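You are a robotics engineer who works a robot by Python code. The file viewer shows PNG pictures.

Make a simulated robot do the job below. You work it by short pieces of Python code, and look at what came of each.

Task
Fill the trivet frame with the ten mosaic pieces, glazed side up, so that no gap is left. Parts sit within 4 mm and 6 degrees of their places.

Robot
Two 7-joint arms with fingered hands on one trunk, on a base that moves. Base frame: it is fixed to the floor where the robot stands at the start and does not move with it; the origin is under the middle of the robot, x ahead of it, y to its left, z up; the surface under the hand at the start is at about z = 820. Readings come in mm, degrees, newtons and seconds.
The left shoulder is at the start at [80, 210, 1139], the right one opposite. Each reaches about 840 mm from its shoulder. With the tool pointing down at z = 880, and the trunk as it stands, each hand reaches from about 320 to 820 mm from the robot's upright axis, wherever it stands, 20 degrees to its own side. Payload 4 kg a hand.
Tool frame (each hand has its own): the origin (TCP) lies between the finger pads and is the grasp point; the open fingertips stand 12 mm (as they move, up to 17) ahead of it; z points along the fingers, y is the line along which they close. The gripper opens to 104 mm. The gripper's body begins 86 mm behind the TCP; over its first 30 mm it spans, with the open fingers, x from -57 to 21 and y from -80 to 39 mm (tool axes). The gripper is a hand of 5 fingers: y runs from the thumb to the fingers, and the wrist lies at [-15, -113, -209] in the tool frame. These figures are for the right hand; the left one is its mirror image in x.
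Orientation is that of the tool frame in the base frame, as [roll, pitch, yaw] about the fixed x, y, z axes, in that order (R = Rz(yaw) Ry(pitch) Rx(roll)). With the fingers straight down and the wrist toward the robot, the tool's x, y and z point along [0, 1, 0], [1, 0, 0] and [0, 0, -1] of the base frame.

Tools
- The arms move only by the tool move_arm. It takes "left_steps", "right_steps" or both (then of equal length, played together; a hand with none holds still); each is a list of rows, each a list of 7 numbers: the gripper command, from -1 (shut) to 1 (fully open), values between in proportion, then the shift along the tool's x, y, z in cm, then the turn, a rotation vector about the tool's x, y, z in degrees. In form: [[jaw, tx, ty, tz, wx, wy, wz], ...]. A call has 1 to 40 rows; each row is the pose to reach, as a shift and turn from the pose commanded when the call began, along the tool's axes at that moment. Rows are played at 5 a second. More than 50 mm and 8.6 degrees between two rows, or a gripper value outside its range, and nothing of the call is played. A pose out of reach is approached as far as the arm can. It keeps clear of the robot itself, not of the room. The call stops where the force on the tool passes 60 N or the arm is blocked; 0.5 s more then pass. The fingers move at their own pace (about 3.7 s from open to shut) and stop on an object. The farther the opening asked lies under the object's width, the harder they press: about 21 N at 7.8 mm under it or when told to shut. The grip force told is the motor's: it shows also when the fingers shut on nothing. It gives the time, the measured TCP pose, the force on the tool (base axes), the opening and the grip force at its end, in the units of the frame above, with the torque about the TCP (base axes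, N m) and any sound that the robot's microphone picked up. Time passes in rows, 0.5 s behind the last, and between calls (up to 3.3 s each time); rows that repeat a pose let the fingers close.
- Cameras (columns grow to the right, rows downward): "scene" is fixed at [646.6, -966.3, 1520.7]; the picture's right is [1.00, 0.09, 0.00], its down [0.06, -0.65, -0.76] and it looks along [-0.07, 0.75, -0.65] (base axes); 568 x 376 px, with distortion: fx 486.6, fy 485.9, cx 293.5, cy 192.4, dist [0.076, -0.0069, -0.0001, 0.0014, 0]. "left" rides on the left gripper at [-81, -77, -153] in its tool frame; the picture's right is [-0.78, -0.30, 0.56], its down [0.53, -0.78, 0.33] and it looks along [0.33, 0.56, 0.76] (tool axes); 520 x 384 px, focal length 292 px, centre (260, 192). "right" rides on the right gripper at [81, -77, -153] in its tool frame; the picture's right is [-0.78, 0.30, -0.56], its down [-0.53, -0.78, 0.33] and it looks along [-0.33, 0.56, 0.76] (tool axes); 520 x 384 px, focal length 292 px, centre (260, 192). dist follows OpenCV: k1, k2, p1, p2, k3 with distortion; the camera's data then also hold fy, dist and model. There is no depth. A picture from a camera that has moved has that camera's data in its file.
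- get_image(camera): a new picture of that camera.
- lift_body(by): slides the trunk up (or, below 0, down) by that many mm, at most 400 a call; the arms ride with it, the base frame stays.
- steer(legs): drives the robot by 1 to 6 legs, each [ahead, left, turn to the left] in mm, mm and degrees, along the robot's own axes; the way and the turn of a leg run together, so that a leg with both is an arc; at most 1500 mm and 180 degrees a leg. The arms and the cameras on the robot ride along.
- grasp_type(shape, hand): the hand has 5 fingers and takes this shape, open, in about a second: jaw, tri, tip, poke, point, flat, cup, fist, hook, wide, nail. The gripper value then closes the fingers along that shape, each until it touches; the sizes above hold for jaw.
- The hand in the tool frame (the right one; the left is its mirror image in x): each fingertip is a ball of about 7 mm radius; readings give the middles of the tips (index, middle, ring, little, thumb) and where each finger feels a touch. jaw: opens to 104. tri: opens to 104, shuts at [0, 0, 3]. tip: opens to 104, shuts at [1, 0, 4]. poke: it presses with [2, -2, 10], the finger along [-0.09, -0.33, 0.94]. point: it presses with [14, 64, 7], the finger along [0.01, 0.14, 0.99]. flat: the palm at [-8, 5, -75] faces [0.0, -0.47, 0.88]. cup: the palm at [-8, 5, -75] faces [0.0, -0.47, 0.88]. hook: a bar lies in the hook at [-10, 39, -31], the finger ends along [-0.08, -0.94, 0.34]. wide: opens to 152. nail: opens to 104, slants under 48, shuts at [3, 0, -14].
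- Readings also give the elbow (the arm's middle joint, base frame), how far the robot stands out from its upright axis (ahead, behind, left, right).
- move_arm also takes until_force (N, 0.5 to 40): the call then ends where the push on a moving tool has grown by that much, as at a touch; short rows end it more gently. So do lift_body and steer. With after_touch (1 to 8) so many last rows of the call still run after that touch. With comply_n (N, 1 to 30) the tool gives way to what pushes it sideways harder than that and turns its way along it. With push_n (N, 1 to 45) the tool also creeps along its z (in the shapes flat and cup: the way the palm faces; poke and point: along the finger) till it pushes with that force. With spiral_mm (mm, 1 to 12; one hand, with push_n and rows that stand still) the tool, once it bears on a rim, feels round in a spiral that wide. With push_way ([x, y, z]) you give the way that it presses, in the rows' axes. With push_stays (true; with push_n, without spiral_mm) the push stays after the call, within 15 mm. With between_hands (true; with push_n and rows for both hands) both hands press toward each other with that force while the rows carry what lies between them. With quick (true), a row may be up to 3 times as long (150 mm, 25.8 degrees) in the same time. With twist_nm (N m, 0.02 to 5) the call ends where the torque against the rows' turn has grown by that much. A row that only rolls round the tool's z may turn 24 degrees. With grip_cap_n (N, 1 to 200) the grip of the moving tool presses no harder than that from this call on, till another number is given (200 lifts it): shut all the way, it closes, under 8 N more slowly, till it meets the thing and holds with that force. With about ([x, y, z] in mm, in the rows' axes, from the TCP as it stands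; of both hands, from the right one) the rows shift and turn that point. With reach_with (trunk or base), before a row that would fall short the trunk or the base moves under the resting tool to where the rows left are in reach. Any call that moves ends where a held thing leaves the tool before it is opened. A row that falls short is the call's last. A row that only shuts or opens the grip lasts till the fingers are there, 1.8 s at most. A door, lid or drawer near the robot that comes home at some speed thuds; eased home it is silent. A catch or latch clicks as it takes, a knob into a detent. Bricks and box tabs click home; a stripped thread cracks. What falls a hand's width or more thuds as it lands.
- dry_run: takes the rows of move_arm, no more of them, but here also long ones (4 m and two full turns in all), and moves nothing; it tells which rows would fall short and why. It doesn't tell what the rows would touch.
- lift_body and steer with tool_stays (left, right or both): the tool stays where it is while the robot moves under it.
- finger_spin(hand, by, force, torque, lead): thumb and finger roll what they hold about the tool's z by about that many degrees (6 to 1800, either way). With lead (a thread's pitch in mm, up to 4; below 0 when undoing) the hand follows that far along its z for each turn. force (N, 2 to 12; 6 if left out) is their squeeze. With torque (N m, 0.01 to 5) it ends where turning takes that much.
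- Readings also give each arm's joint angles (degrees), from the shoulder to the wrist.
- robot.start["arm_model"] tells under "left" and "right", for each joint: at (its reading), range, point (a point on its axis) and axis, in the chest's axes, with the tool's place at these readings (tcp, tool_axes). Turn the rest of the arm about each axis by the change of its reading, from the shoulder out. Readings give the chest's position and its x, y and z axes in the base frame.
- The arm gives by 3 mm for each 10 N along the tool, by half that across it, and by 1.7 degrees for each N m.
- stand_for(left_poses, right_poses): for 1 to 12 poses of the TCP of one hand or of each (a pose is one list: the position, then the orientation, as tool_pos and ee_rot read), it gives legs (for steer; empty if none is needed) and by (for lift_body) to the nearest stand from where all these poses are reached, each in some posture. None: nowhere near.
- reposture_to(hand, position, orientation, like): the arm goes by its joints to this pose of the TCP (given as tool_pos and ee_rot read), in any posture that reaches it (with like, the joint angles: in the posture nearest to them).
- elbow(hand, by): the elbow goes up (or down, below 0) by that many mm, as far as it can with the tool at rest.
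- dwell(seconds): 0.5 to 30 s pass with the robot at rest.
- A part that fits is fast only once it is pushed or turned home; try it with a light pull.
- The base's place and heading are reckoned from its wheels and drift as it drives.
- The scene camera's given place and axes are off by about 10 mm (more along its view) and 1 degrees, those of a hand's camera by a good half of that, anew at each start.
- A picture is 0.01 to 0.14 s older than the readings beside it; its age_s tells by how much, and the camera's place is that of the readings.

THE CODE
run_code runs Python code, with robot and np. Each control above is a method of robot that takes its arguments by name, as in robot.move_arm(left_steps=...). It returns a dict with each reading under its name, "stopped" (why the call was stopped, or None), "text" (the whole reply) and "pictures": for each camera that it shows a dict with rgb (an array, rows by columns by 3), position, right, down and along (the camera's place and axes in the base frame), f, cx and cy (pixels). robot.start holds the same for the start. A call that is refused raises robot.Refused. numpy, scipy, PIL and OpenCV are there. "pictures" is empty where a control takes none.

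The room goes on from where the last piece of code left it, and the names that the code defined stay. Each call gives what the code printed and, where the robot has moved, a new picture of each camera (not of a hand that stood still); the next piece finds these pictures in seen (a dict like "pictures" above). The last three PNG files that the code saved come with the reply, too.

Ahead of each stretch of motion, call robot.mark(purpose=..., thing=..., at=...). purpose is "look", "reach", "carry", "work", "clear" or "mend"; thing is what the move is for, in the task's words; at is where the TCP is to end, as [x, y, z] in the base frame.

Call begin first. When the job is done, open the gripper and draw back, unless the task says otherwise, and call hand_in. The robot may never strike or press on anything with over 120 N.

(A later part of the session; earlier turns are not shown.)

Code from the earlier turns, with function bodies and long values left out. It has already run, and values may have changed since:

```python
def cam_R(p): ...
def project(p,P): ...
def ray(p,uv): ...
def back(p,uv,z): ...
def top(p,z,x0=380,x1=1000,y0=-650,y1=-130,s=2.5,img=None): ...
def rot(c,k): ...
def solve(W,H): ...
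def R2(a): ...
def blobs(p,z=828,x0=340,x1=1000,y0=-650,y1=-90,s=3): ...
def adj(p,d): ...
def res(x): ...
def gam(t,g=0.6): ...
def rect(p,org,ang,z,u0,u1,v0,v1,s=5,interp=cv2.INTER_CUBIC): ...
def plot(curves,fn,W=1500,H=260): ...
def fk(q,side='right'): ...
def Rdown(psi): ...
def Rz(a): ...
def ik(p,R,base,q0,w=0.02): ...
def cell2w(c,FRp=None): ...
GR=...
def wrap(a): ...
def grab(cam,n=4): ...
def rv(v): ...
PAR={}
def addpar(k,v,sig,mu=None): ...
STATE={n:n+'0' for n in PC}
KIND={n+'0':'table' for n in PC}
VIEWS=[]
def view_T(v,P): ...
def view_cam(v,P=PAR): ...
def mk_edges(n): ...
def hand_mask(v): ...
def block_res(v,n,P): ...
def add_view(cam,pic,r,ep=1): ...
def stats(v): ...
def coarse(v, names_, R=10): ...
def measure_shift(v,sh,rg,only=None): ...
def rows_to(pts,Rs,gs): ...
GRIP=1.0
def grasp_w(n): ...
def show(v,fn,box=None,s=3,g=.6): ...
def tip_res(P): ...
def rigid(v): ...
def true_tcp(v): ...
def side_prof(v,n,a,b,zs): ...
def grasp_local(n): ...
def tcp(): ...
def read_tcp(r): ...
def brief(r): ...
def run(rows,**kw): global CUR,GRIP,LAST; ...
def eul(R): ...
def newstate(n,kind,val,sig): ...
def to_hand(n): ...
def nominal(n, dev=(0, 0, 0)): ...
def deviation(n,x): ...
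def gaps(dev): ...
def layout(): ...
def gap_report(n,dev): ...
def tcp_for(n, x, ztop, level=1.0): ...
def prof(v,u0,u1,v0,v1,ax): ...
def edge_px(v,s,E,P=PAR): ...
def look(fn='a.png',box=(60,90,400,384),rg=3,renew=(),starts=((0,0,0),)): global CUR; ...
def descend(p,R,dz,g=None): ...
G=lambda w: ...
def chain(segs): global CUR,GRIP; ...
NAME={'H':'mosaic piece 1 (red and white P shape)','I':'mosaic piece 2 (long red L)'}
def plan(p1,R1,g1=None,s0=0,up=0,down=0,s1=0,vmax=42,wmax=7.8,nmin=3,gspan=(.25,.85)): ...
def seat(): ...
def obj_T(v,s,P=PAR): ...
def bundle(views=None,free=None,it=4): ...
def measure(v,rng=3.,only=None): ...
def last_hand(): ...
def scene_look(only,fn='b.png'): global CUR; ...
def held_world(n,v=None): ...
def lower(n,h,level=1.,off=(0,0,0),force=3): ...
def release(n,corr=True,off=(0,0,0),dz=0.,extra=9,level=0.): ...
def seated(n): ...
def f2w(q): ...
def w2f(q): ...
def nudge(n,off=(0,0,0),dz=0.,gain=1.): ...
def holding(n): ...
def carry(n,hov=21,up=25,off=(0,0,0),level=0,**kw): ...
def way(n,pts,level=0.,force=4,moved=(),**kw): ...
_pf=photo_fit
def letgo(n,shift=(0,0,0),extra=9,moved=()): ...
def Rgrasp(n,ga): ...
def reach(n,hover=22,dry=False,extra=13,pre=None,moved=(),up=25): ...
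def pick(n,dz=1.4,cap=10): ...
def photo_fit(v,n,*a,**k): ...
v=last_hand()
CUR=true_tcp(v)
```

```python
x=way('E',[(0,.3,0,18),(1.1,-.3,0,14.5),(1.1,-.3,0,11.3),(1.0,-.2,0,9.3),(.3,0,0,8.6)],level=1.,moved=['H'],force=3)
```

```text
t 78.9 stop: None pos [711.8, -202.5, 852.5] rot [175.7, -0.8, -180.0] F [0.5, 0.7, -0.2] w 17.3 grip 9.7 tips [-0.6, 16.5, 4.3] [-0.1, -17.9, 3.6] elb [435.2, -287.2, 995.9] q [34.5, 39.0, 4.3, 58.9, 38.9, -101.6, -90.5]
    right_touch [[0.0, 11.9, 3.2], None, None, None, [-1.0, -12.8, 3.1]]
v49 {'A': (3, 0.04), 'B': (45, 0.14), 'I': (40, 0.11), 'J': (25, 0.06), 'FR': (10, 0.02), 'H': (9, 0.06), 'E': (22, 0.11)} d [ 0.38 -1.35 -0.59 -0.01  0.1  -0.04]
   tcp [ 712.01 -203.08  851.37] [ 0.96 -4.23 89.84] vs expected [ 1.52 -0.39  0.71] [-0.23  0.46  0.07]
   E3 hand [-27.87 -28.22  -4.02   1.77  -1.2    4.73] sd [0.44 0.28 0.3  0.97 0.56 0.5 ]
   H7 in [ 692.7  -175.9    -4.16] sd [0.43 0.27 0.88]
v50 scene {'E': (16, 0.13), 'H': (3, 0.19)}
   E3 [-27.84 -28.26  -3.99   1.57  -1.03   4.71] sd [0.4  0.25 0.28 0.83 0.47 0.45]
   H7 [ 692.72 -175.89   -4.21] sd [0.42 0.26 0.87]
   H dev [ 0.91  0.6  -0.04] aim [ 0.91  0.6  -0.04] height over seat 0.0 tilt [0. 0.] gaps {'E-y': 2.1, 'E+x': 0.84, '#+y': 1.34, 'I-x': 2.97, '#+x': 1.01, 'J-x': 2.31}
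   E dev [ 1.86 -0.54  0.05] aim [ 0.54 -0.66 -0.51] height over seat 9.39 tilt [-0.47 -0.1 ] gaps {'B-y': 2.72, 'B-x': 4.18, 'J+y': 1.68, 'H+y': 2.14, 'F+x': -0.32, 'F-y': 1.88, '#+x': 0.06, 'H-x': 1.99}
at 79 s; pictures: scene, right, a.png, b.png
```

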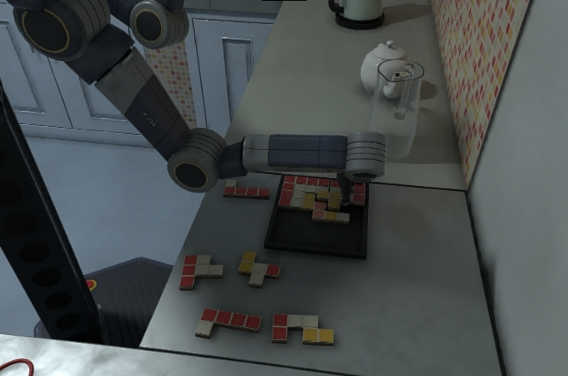

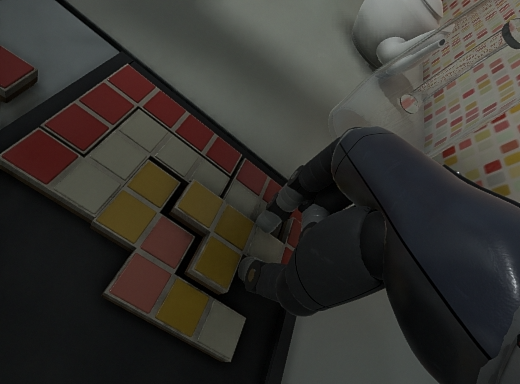

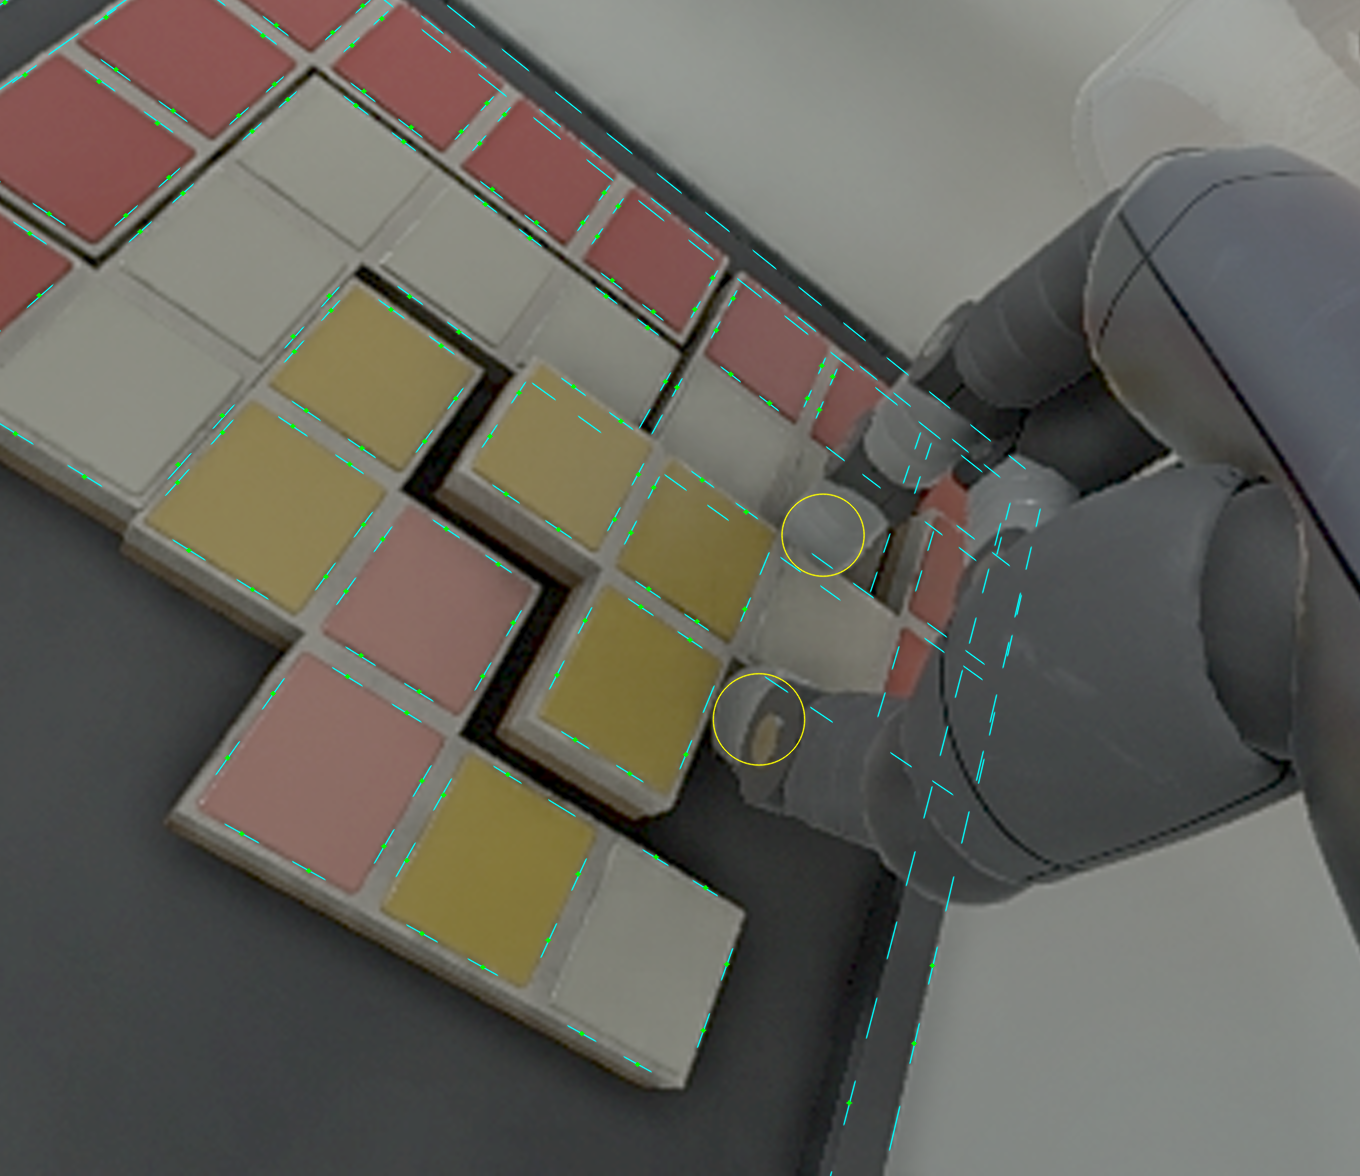

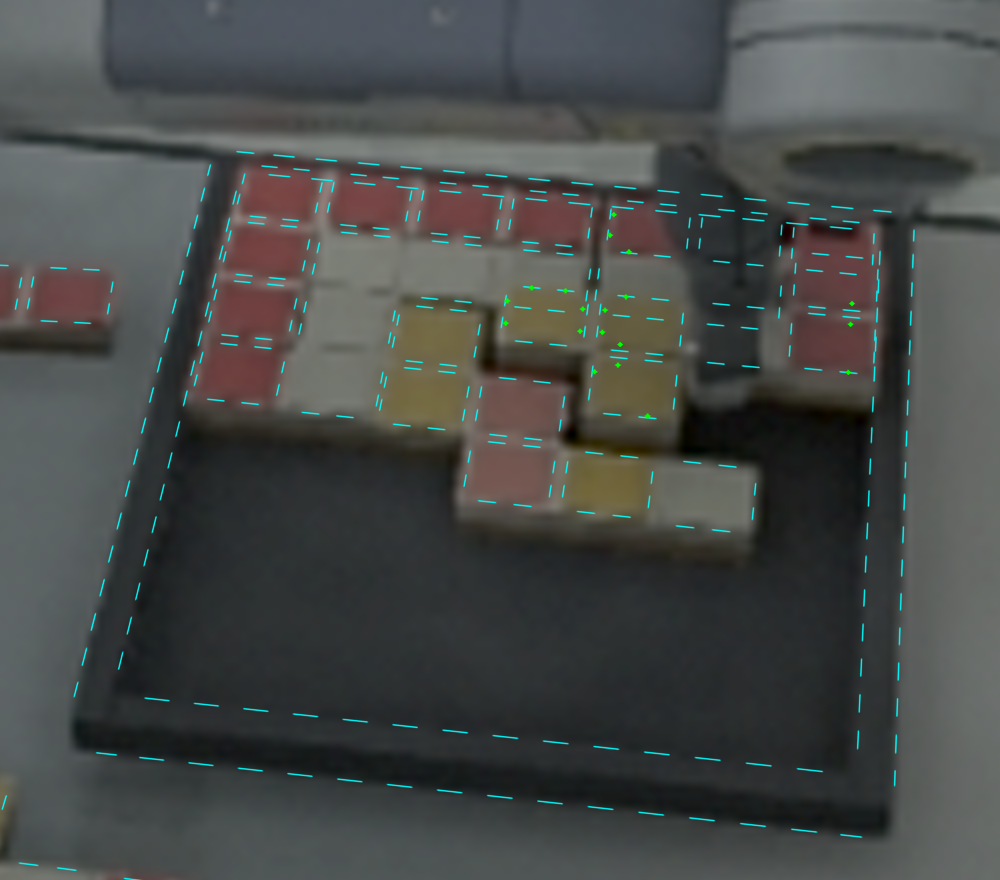

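```python
x=way('E',[(1,-.1,0,8.1),(-.2,.4,0,7.9)],level=1.,moved=['H'],force=3)
```

```text
t 79.8 stop: stopped in row 2 (right hand): the force on the tool changed by as much as was asked; the commanded pose now lies on the row's line, as far along as the tool got pos [711.9, -202.3, 852.2] rot [175.4, -1.0, 179.9] F [-0.2, 0.2, 0.0] w 16.9 grip 9.5 tips [-0.6, 16.5, 4.3] [-0.1, -17.9, 3.6] elb [434.0, -288.7, 992.4] q [34.6, 39.1, 4.5, 58.5, 39.2, -101.6, -90.7]
    right_touch [[0.9, 11.7, 5.3], None, None, None, [-1.1, -12.2, 3.9]]
    stopped in row 2 (right hand) the force on the tool changed by as much as was asked; the commanded pose now lies on the row's line, as far along as the tool got
   (pose from reading)
v51 {'A': (3, 0.03), 'B': (45, 0.11), 'I': (39, 0.12), 'J': (24, 0.06), 'FR': (11, 0.03), 'H': (9, 0.03), 'E': (22, 0.1)} d [ 0.25 -0.73 -0.68  0.    0.07 -0.03]
   tcp [ 712.18 -202.77  851.11] [ 1.08 -4.62 89.84] vs expected [ 0.28 -0.47 -1.09] [ 0.08 -0.02  0.03]
   E4 hand [-28.02 -28.24  -3.98   1.84  -1.21   4.76] sd [0.44 0.28 0.3  0.99 0.57 0.5 ]
   H8 in [ 692.63 -176.14   -4.23] sd [0.41 0.26 0.83]
v52 scene {'E': (13, 0.11), 'H': (3, 0.27)}
   E4 [-27.95 -28.29  -3.94   1.57  -1.06   4.68] sd [0.42 0.26 0.29 0.88 0.47 0.49]
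   H8 [ 692.68 -176.12   -4.24] sd [0.41 0.25 0.82]
   H dev [ 0.93  0.32 -0.08] aim [ 0.93  0.32 -0.08] height over seat 0.0 tilt [0. 0.] gaps {'E-y': 1.89, 'E+x': 0.84, '#+y': 1.61, 'I-x': 2.97, '#+x': 0.98, 'J-x': 2.31}
   E dev [ 2.06 -0.4   0.11] aim [ 0.55 -0.73 -0.51] height over seat 9.08 tilt [-0.05  0.02] gaps {'B-y': 2.83, 'B-x': 4.34, 'J+y': 1.51, 'H+y': 1.64, 'F+x': -0.56, 'F-y': 2.06, '#+x': -0.14, 'H-x': 2.13}
at 80 s; pictures: scene, a.png, b.png
```

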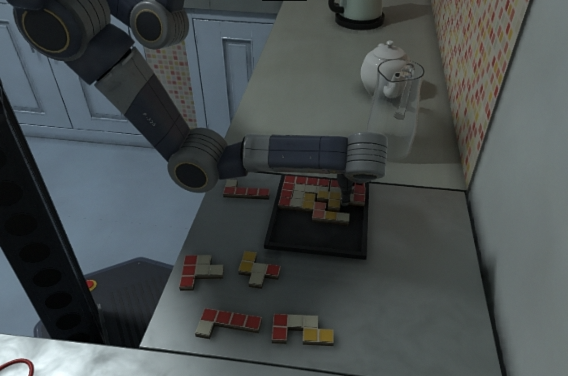

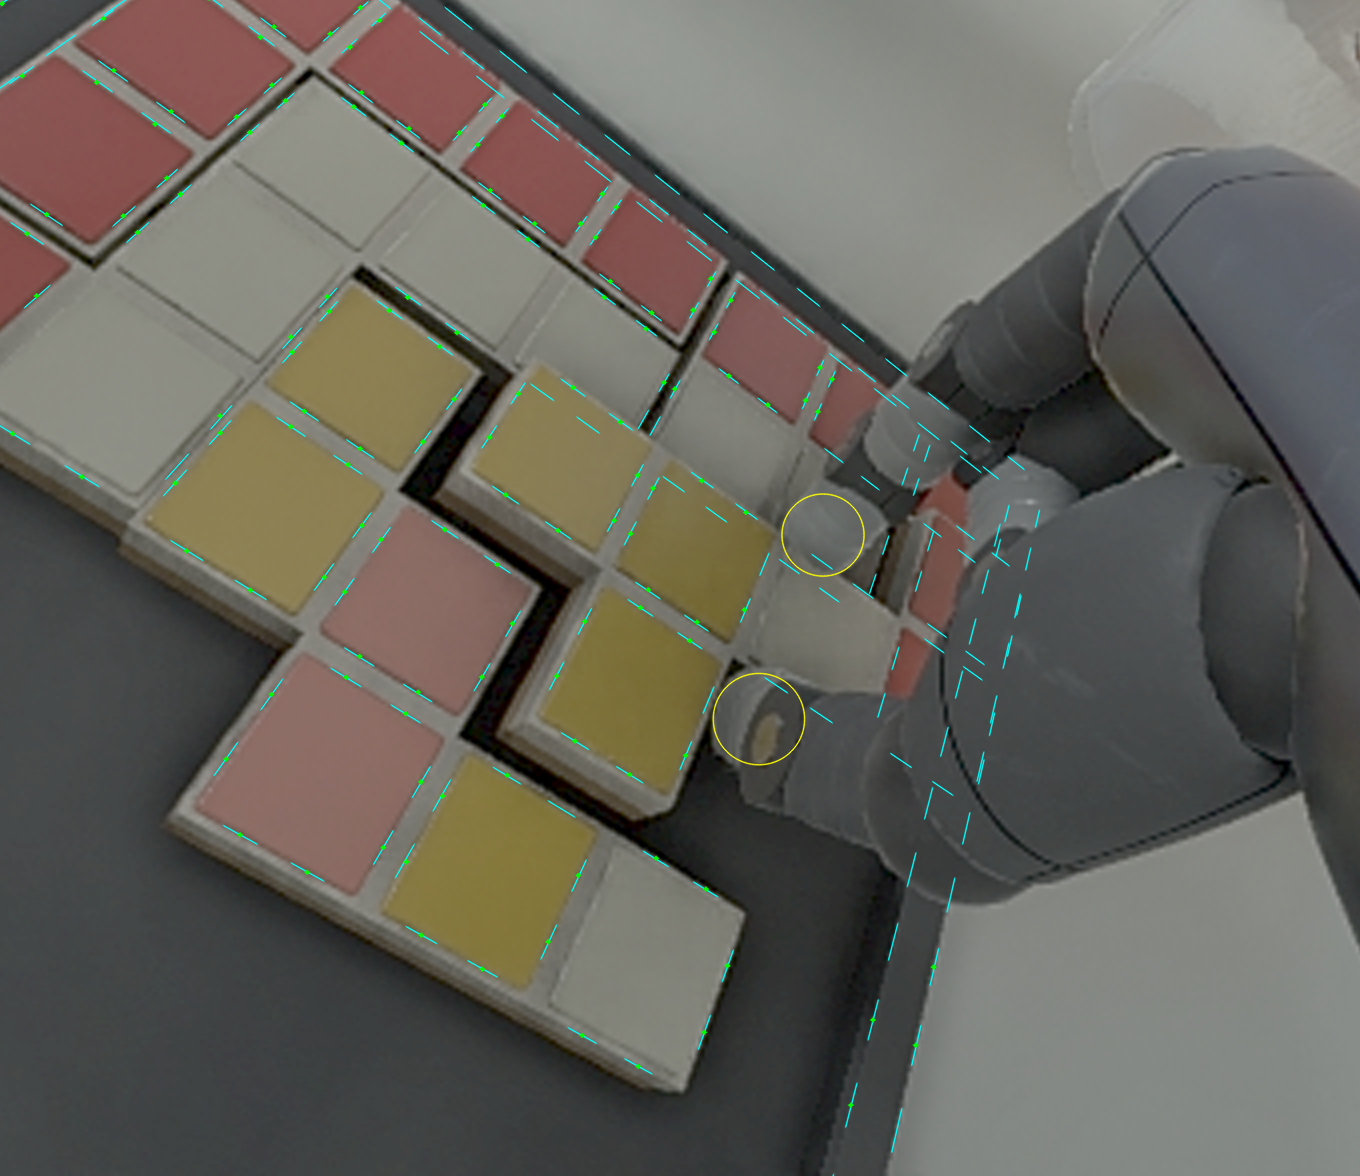

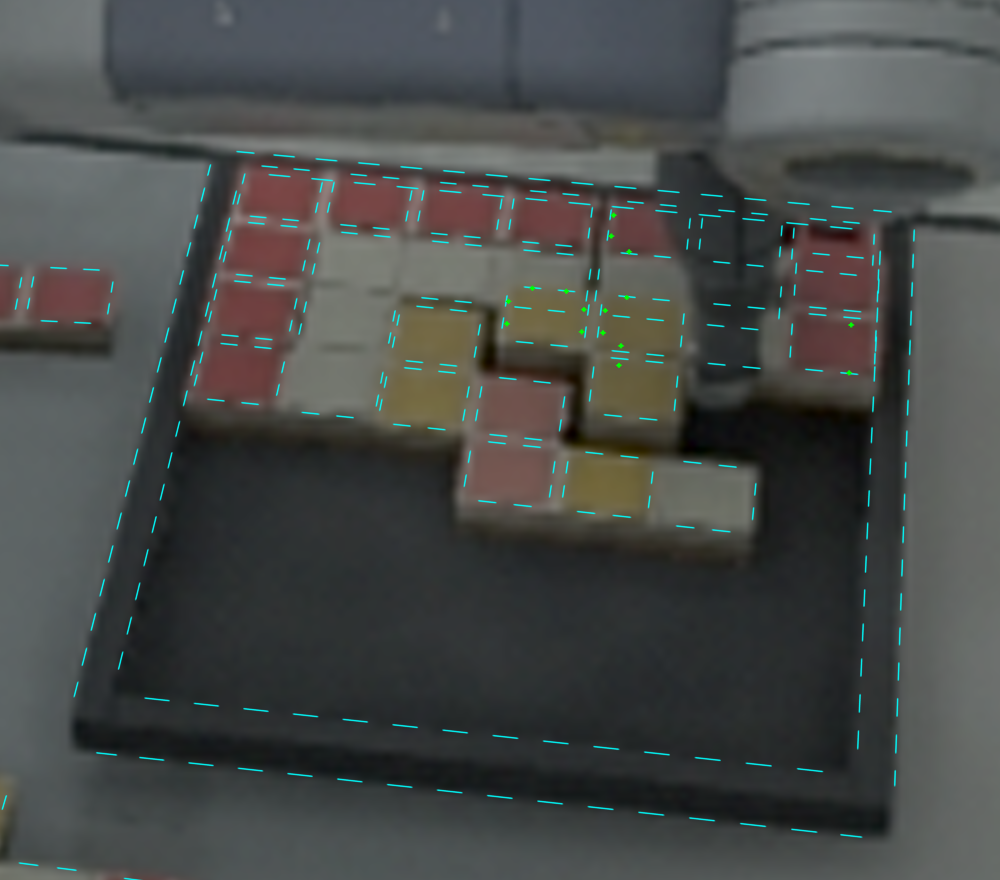

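```python
x=way('E',[(-.1,.4,0,9.6)],level=1.,moved=['H'],force=None)
```

```text
t 80.3 stop: None pos [709.5, -203.9, 852.2] rot [175.4, -0.8, 179.8] F [0.5, -0.1, 1.0] w 16.9 grip 9.7 tips [-0.6, 16.5, 4.3] [-0.1, -17.9, 3.6] elb [433.4, -288.7, 994.9] q [34.7, 38.7, 4.5, 59.1, 39.2, -101.8, -90.6]
    right_touch [[0.4, 12.1, 6.2], None, None, None, [0.0, -12.8, 3.8]]
v53 {'A': (3, 0.06), 'B': (41, 0.09), 'I': (39, 0.12), 'J': (27, 0.03), 'FR': (11, 0.04), 'H': (9, 0.03), 'E': (22, 0.11)} d [ 0.43  0.07 -0.38  0.04  0.12  0.05]
   tcp [ 710.39 -203.37  851.1 ] [ 1.06 -4.63 89.82] vs expected [ 0.29 -1.54 -0.55] [-0.    0.05  0.09]
   E5 hand [-27.96 -28.26  -3.95   1.75  -1.15   4.81] sd [0.42 0.27 0.29 0.95 0.55 0.49]
   H9 in [ 692.59 -176.14   -4.14] sd [0.4  0.26 0.82]
v54 scene {'E': (18, 0.13), 'H': (3, 0.13)}
   E5 [-27.97 -28.27  -3.97   1.88  -1.3    4.72] sd [0.39 0.25 0.28 0.83 0.46 0.45]
   H9 [ 692.61 -176.14   -4.14] sd [0.4  0.25 0.82]
   H dev [0.86 0.33 0.02] aim [0.86 0.33 0.02] height over seat 0.0 tilt [0. 0.] gaps {'E-y': 1.86, 'E+x': 0.84, '#+y': 1.63, 'I-x': 2.89, '#+x': 1.09, 'J-x': 2.22}
   E dev [ 0.34 -1.14  0.05] aim [ 0.54 -0.74 -0.49] height over seat 9.21 tilt [-0.07 -0.25] gaps {'B-y': 2.16, 'B-x': 2.61, 'J+y': 2.18, 'H+y': 2.5, 'F+x': 1.2, 'F-y': 1.34, '#+x': 1.59, 'H-x': 0.51}
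at 80 s; pictures: scene, a.png, b.png
```

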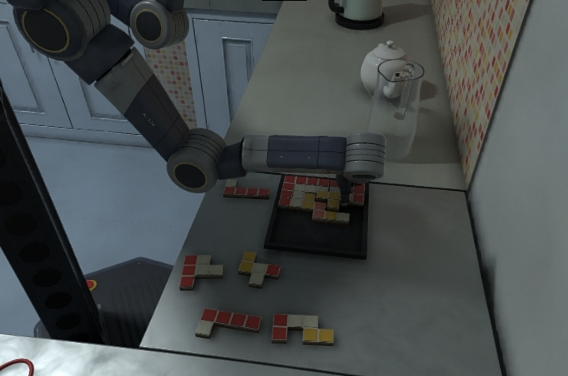

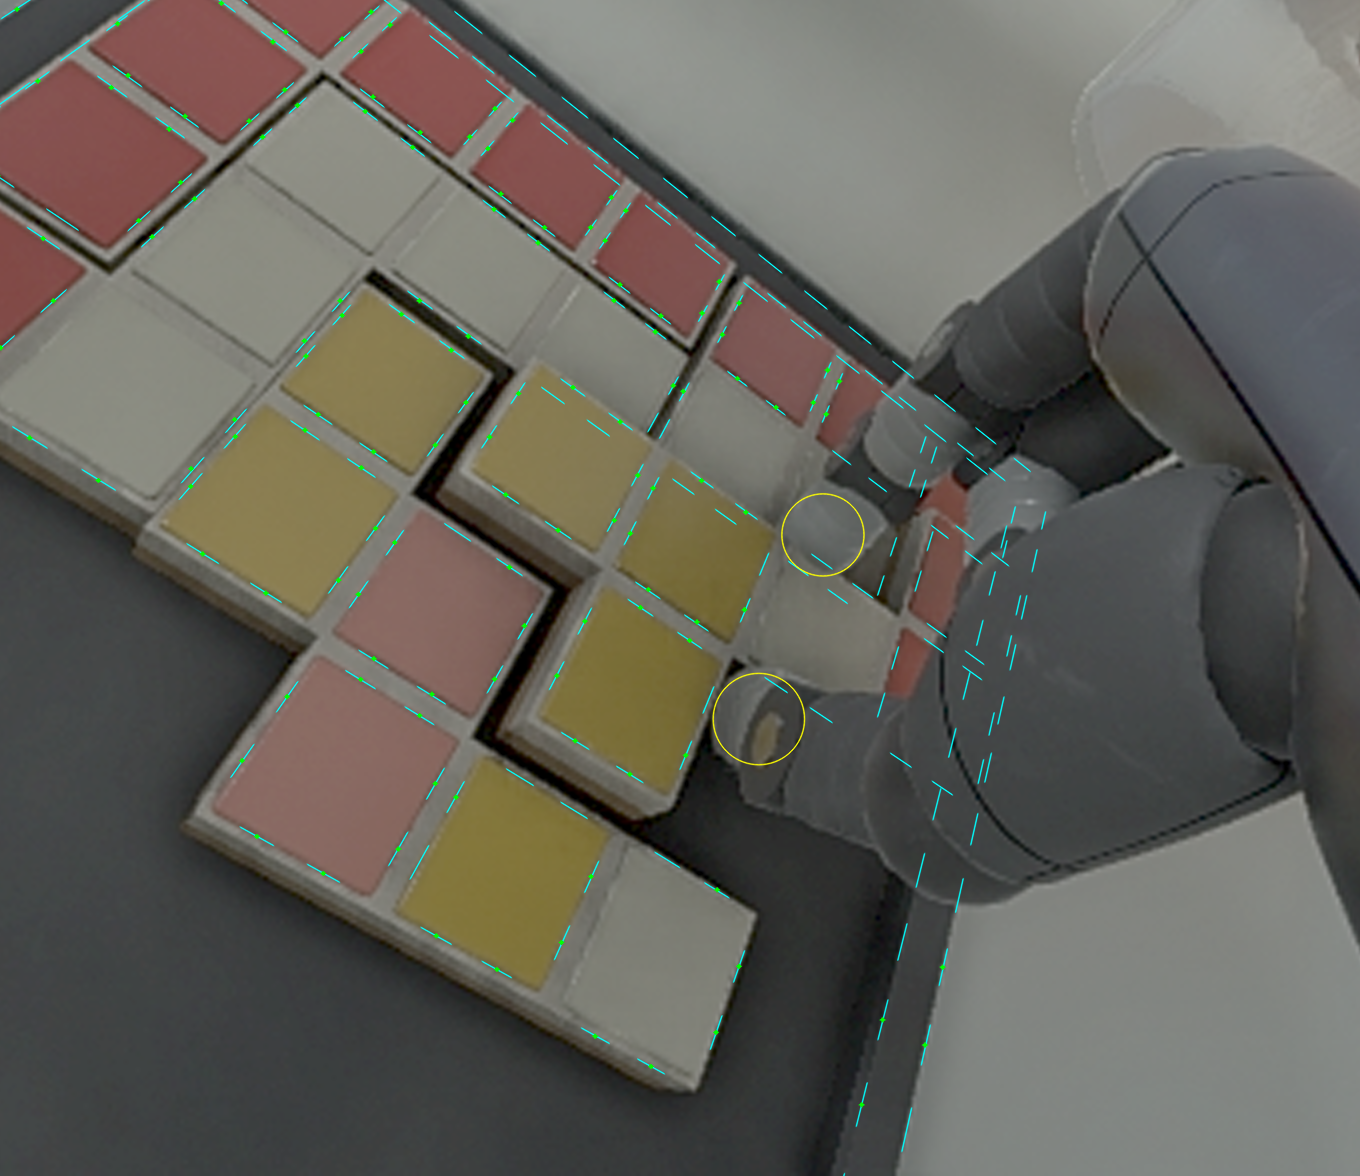

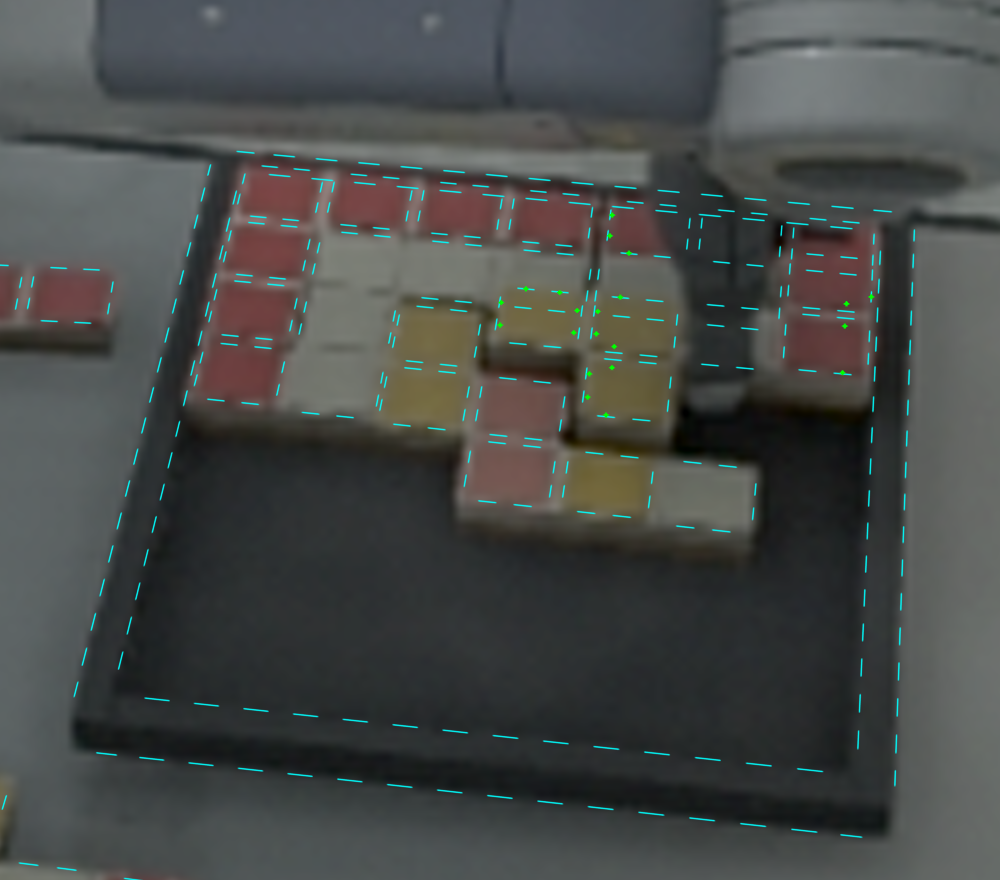

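```python
x=letgo('E',extra=7,moved=['H'])
```

```text
E dev [ 0.34 -1.14  0.05] aim [ 0.54 -0.74 -0.49] height over seat 9.21 tilt [-0.07 -0.25] gaps {'B-y': 2.16, 'B-x': 2.61, 'J+y': 2.18, 'H+y': 2.5, 'F+x': 1.2, 'F-y': 1.34, '#+x': 1.59, 'H-x': 0.51}
t 81.8 stop: None pos [709.4, -203.9, 852.0] rot [175.5, -0.9, 180.0] F [0.4, -0.1, 0.6] w 30.5 grip 0.1 tips [-0.2, 22.6, 4.6] [-0.1, -23.3, 3.2] elb [433.4, -288.7, 994.9] q [34.7, 38.7, 4.5, 59.0, 39.2, -101.8, -90.6]
    right_mean force [0.24, -0.22, 0.21]
v55 {'A': (3, 0.13), 'B': (45, 0.12), 'I': (40, 0.1), 'J': (28, 0.03), 'FR': (11, 0.03), 'H': (12, 0.04), 'E': (28, 0.04)} d [ 0.55  0.03 -0.31  0.05  0.09 -0.04]
   tcp [ 710.29 -203.43  850.96] [ 1.08 -4.56 89.86] vs expected [-0.11 -0.06 -0.14] [0.02 0.08 0.03]
   E6 free [ 738.88 -230.87   86.38  841.05   -0.18   -0.08] sd [0.24 0.36 0.19 0.69 0.44 0.28]
   H10 in [ 692.55 -176.14   -4.27] sd [0.39 0.25 0.77]
v56 scene {'E': (17, 0.13)}
   E6 [ 738.88 -230.89   86.39  841.07   -0.2    -0.04] sd [0.23 0.35 0.19 0.68 0.43 0.28]
   H10 [ 692.55 -176.14   -4.27] sd [0.39 0.25 0.76]
   E dev [ 0.37 -0.84  0.55] aim [ 0.37 -0.84  0.55] height over seat 0.15 tilt [-0.19 -0.05] gaps {'B-y': 1.95, 'B-x': 2.51, 'J+y': 2.12, 'H+y': 1.66, 'F+x': 0.96, 'F-y': 1.45, '#+x': 1.46, 'H-x': 0.21}
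at 82 s; pictures: scene, right, a.png, b.png
```

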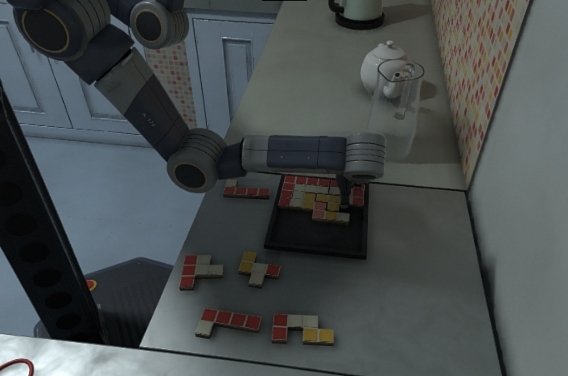

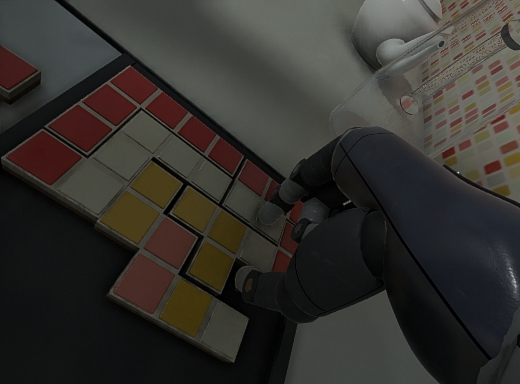

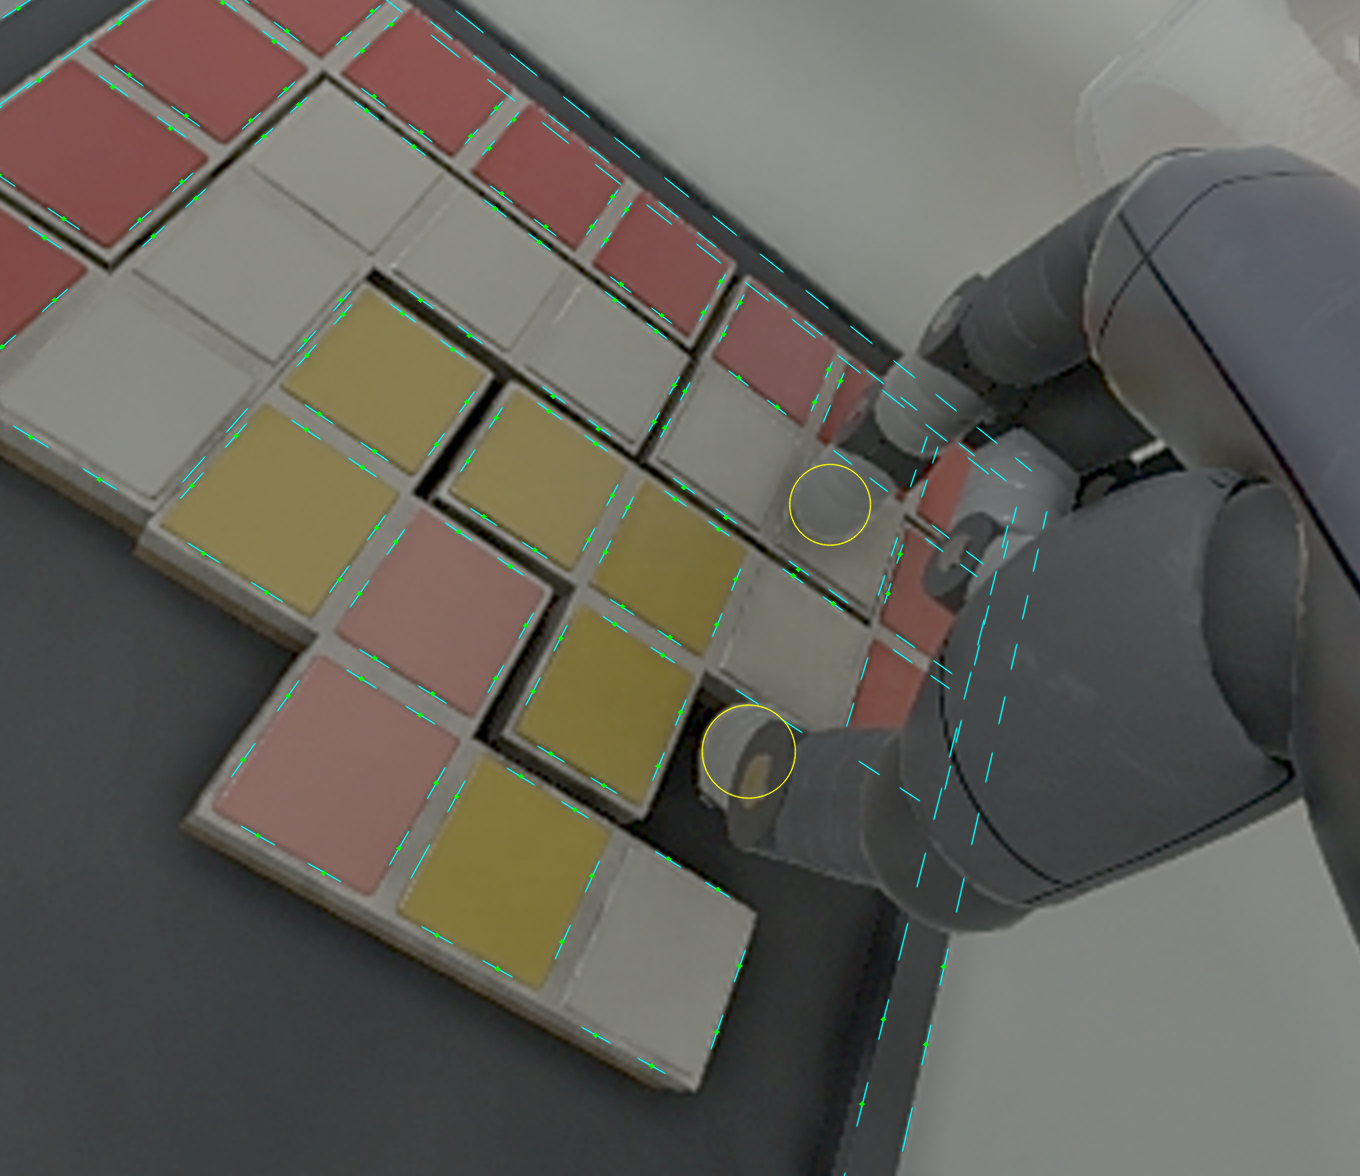

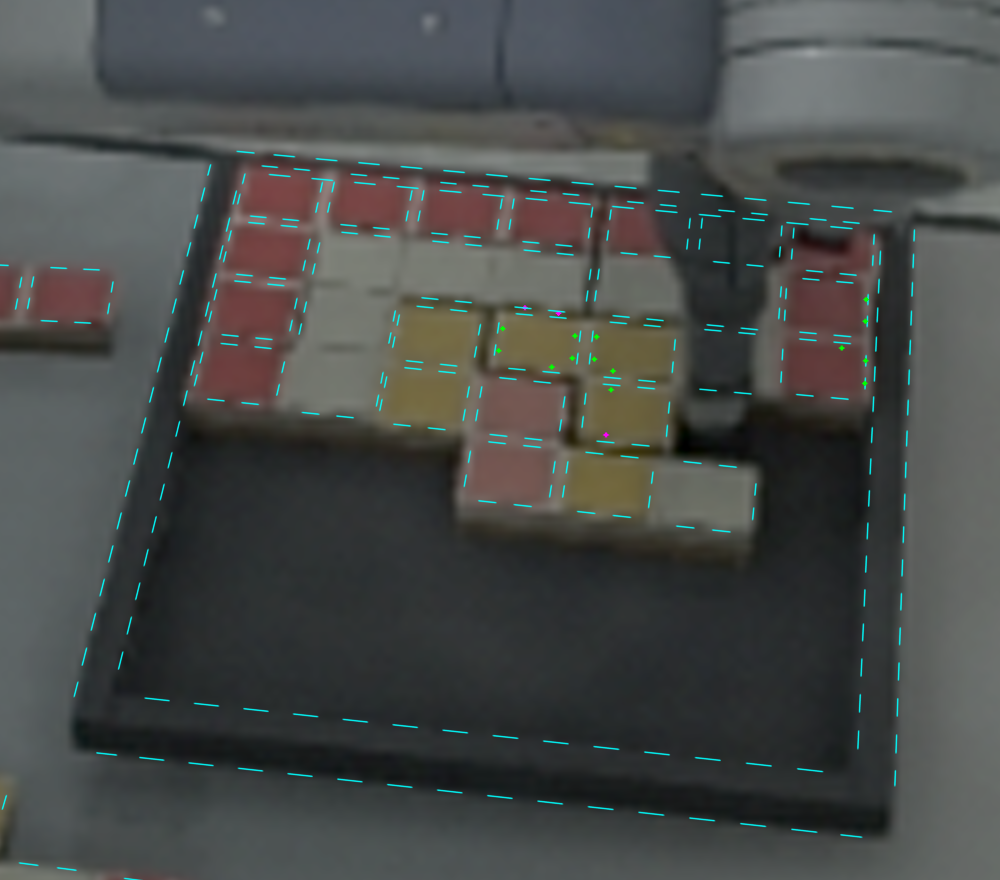

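```python
seated('E')
def tri(obs):
    A=np.zeros((3,3)); b=np.zeros(3)
    for vi,uv in obs:
        c=view_cam(VIEWS[vi]); d=ray(c,uv)[0]; d/=np.linalg.norm(d); M=np.eye(3)-np.outer(d,d); A+=M; b+=M@c['position']
    return np.linalg.solve(A,b)
print('panel top corner',tri([(14,(452,5)),(36,(471,42))]),'bottom',back(view_cam(VIEWS[36]),[(447,79)],820),back(view_cam(VIEWS[14]),[(431,45),(519,150)],820))
GR['F']=((6,2.8),0,1); reach('F',dry=True)
```

```text
E dev [ 0.37 -0.84  0.55] aim [ 0.37 -0.84  0.55] height over seat 0.15 tilt [-0.19 -0.05] gaps {'B-y': 1.95, 'B-x': 2.51, 'J+y': 2.12, 'H+y': 1.66, 'F+x': 0.96, 'F-y': 1.45, '#+x': 1.46, 'H-x': 0.21}
{'B': [-1.69, -2.44, -0.59], 'E': [0.41, -0.74, 0.6], 'H': [0.85, 0.29, -0.1], 'I': [-0.97, 1.14, 0.04], 'J': [-0.47, 0.23, -0.3], 'A': [-1.09, -0.39, 0.01], 'C': [0.02, -1.77, -0.09], 'D': [-0.55, -1.72, -0.67], 'F': [0.61, -1.32, -0.19], 'G': [-1.28, -1.45, 0.02]} {'B-y': 2.01, 'B-x': 2.54, 'J+y': 2.04, 'H+y': 1.52, 'F+x': 0.92, 'F-y': 1.48, '#+x': 1.41, 'H-x': 0.21} [831.95   8.85  10.95  12.08  -0.63  25.2   -0.42]
panel top corner [  234.8  -1002.82   883.56] bottom [[ 247.14 -899.49  820.  ]] [[ 236.14 -891.81  820.  ]
 [-261.98 -870.76  820.  ]]
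13 [ 512.4  -506.67] 83.44453105961094 right hand would fall short: row 11, 12, 13 (row 11: joint 1, 6 at its end (1 is at the shoulder); short by 40.0 mm and 1.0 degrees; another posture of the arm reaches the last pose; with reach_with the robot looks for a place from which the rows are in reach)
right hand would fall short: row 11, 12, 13 (row 11: joint 1, 6 at its end (1 is at the shoulder); short by 40.0 mm and 1.0 degrees; another posture of the arm reaches the last pose; with reach_with the robot looks for a place from which the rows are in reach)
right fingertips at the last pose, as now bent (base frame): [[513.0, -482.0, 850.0], [518.0, -511.0, 901.0], [535.0, -514.0, 910.0], [546.0, -518.0, 916.0], [508.0, -529.0, 850.0]]
at 82 s; pictures: scene
```

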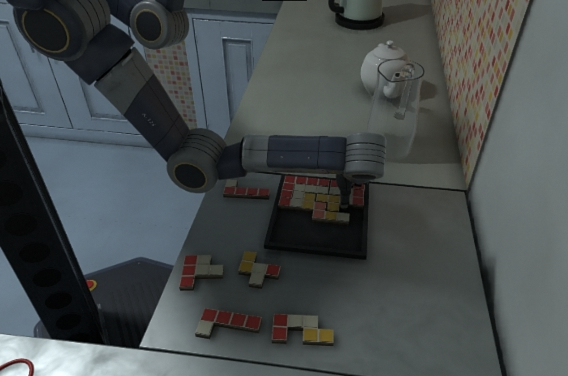

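```python
GR['C']=((4.5,0.82),0,2); GR['D']=((2.5,1.17),0,2); GR['G']=((1,1.17),0,1); GR['A']=((0,1.8),0,1)
for zt_ in (1319,1359):
    base=(92,-137,30.15,zt_)
    for n in 'FCDGA':
        gp,ga,gw=grasp_w(n)
        for nm,p_,a in ((n+' pick',np.r_[gp,865],ga),(n+' put',np.r_[cell2w(GR[n][0],PAR['FR0']),850],-4)):
            q,e,pts=ik(p_,Rdown(a),base,np.array([50,25,0,80,25*np.sign(a),-90,-a]))
            print(zt_,nm,round(a),'err',round(e,1),q.round(),'elb',pts[3].round())
```

```text
1319 F pick 83 err 0.0 [ 102.   31.  -31.   63.   46. -112. -122.] elb [ 298. -414. 1054.]
1319 F put -4 err 0.0 [ 36.  15. -10.  78.  -3. -56.   9.] elb [ 323. -287. 1025.]
1319 C pick -84 err 0.0 [ 36. -25.  -2. 115. -37. -84.  83.] elb [ 120. -265. 1056.]
1319 C put -4 err 0.0 [ 42.   8.  -6.  86.   2. -57.  -2.] elb [ 284. -284. 1020.]
1319 D pick 85 err 0.0 [  81.   20.  -14.   75.   38. -112. -113.] elb [ 314. -346. 1031.]
1319 D put -4 err 0.0 [ 42.  -2.  -7.  95.   1. -57.  -2.] elb [ 234. -274. 1020.]
1319 G pick -89 err 0.0 [ 53.  18.  -7.  77. -33. -84.  73.] elb [ 330. -308. 1028.]
1319 G put -4 err 0.0 [ 43.  -9.  -6. 102.   1. -55.  -3.] elb [ 197. -265. 1027.]
1319 A pick 90 err 0.0 [ 43.  -6.  -8. 102.  36. -98. -90.] elb [ 212. -269. 1024.]
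1319 A put -4 err 0.0 [ 41. -15.  -8. 105.  -2. -54.   1.] elb [ 171. -262. 1034.]
1359 F pick 83 err 0.0 [  82.   28.    3.   56.   24. -111. -135.] elb [ 341. -376. 1086.]
1359 F put -4 err 0.0 [ 35.  15.  -9.  70.  -4. -49.  10.] elb [ 321. -286. 1065.]
1359 C pick -84 err 0.0 [ 36. -25.  -2. 107. -38. -78.  87.] elb [ 120. -264. 1096.]
1359 C put -4 err 0.0 [ 42.   7.  -6.  79.   2. -49.  -2.] elb [ 281. -284. 1060.]
1359 D pick 85 err 0.0 [  68.   19.    3.   68.   30. -108. -121.] elb [ 326. -325. 1070.]
1359 D put -4 err 0.0 [ 43.  -2.  -7.  88.   1. -49.  -2.] elb [ 232. -273. 1061.]
1359 G pick -89 err 0.0 [ 54.  17.  -8.  71. -34. -78.  78.] elb [ 326. -308. 1067.]
1359 G put -4 err 0.0 [ 43. -10.  -6.  94.   1. -48.  -3.] elb [ 195. -265. 1067.]
1359 A pick 90 err 0.0 [ 44.  -7.  -9.  95.  36. -91. -95.] elb [ 208. -267. 1064.]
1359 A put -4 err 0.0 [ 41. -15.  -7.  98.  -2. -46.   1.] elb [ 170. -262. 1074.]
at 82 s; pictures: none, as the robot has not moved
```

```python
gp,ga,gw=grasp_w('F'); robot.mark(purpose='reach',thing=NAME['F'],at=[*gp.round(1).tolist(),833])
LAST=robot.lift_body(by=110); brief(LAST); print(LAST['left_wrist_force'],LAST['chest position']); CUR=(CUR[0]+[0,0,110],CUR[1])
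if not LAST['stopped']:
    rows=plan([*gp,PAR['geo'][0]+23.3],Rgrasp('F',ga),G(37),down=40); d=robot.dry_run(right_steps=rows); print(len(rows),d['text'])
    if d['text'].startswith('every row'): run(rows); look()
```

```text
t 83.7 stop: None pos [709.2, -203.0, 961.2] rot [175.0, -1.2, 179.9] F [0.1, 0.3, -0.5] w 30.5 grip 0.0 tips [-0.2, 22.6, 4.6] [-0.1, -23.3, 3.2] elb [432.5, -290.5, 1101.9] q [34.7, 38.6, 4.6, 58.8, 39.5, -101.8, -90.8]
[0.6, 0.0, 0.0] [92.7, -135.9, 1350.1]
13 every row is in reach
right fingertips at the last pose, as now bent (base frame): [[514.0, -482.0, 849.0], [519.0, -511.0, 901.0], [535.0, -516.0, 908.0], [547.0, -518.0, 915.0], [509.0, -529.0, 850.0]]
t 86.8 stop: None pos [510.2, -506.7, 849.3] rot [179.7, 0.1, 173.5] F [-1.1, -0.6, 0.0] w 33.8 grip 0.0 tips [-0.1, 25.3, 3.9] [-0.3, -26.7, 2.9] elb [334.7, -378.4, 1075.8] q [83.8, 27.9, 1.1, 55.3, 25.4, -110.6, -134.9]
   (pose from reading)
v57 {'A': (13, 0.1), 'B': (20, 0.1), 'C': (36, 0.08), 'D': (14, 0.14), 'E': (25, 0.17), 'F': (22, 0.06), 'G': (17, 0.16), 'H': (23, 0.1), 'I': (31, 0.11), 'J': (21, 0.18), 'FR': (29, 0.04)} d [ 0.43  0.23  0.45  0.08 -0.04 -0.04]
   tcp [ 510.53 -505.41  849.38] [-0.06 -0.4  83.44] vs expected [0.33 1.29 0.08] [ 0.04 -0.1  -0.06]
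at 87 s; pictures: scene, right, left, a.png
```

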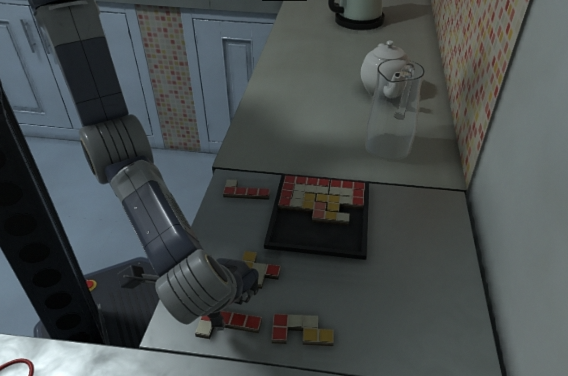

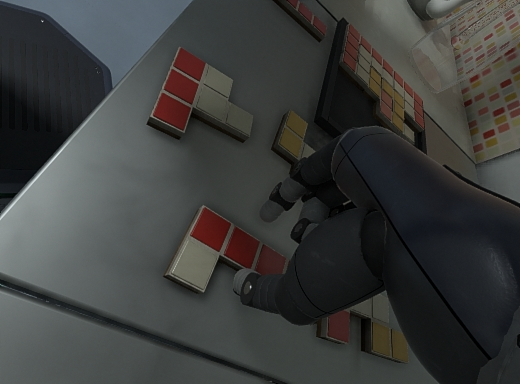

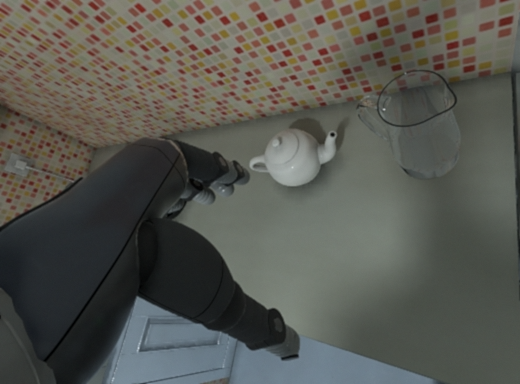

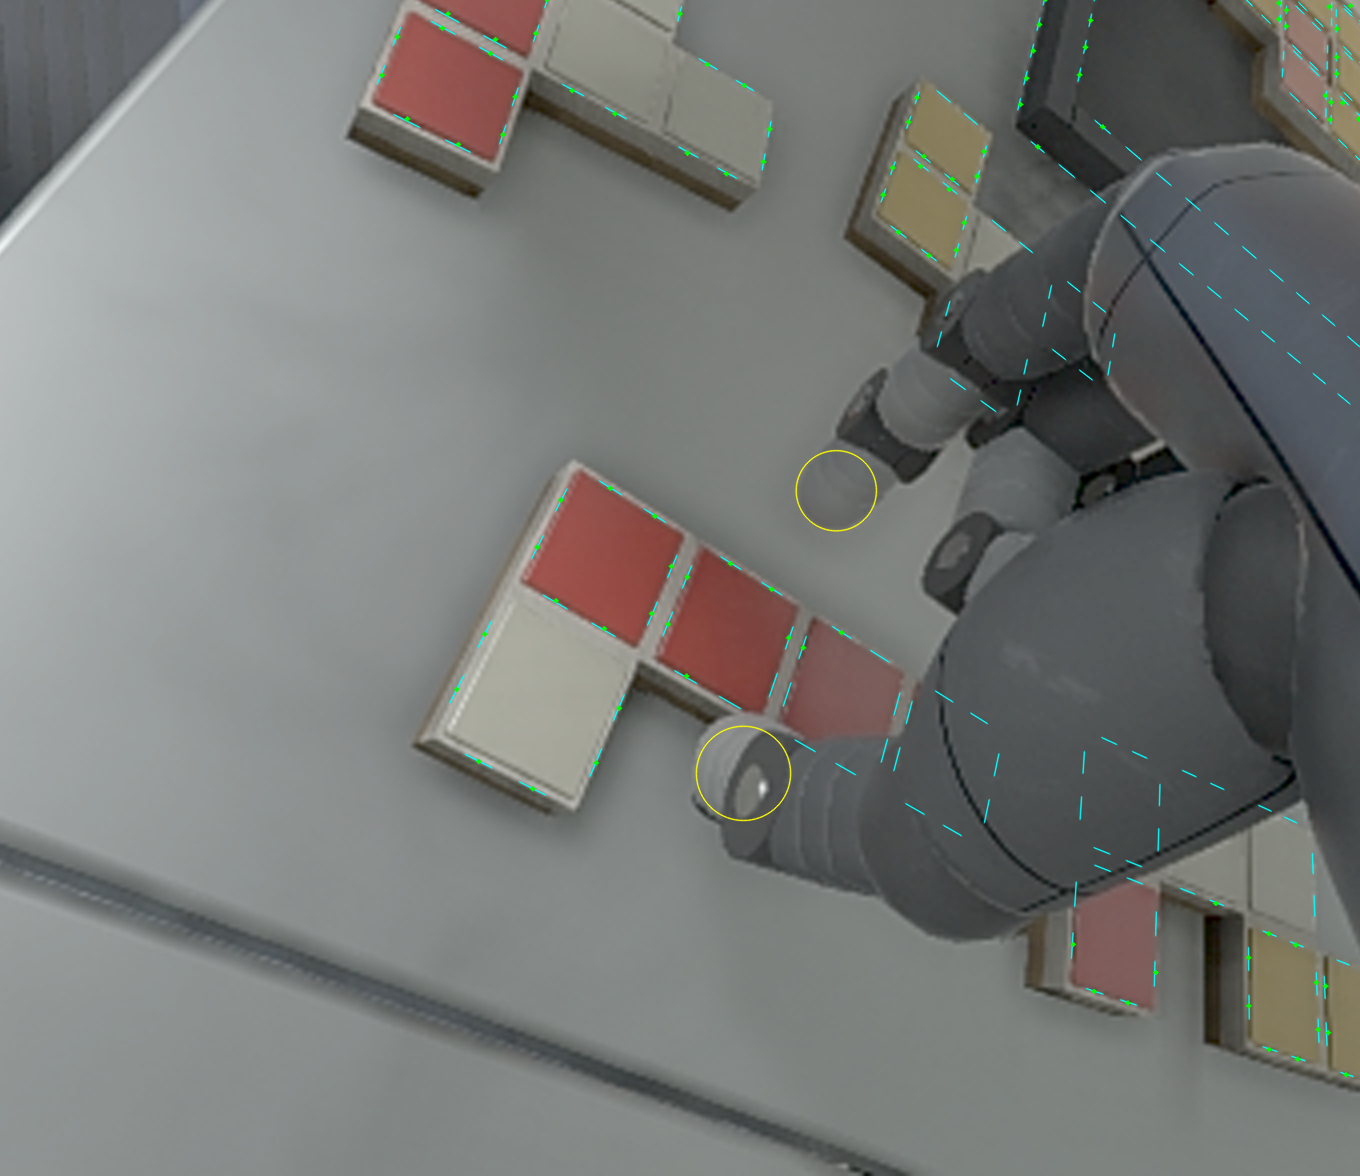

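```python
import re,ast
def cmd_pose():
    d=robot.dry_run(right_steps=[[GRIP,0,0,0,0,0,0]]); T=np.array(ast.literal_eval(re.search(r'\(base frame\): (\[\[.*?\]\])',d['text']).group(1)))
    return (T-np.array(LAST['right_fingertips'])@CUR[1].T).mean(0)
print(cmd_pose(),cmd_pose(),CUR[0],LAST['chest position'],LAST['trunk travel left (down, up)'])
```

```text
[ 511.23 -505.42  852.99] [ 511.23 -505.42  852.99] [ 510.53 -505.41  849.38] [91.1, -136.8, 1350.2] [-725.0, 115.0]
at 87 s; pictures: scene
```

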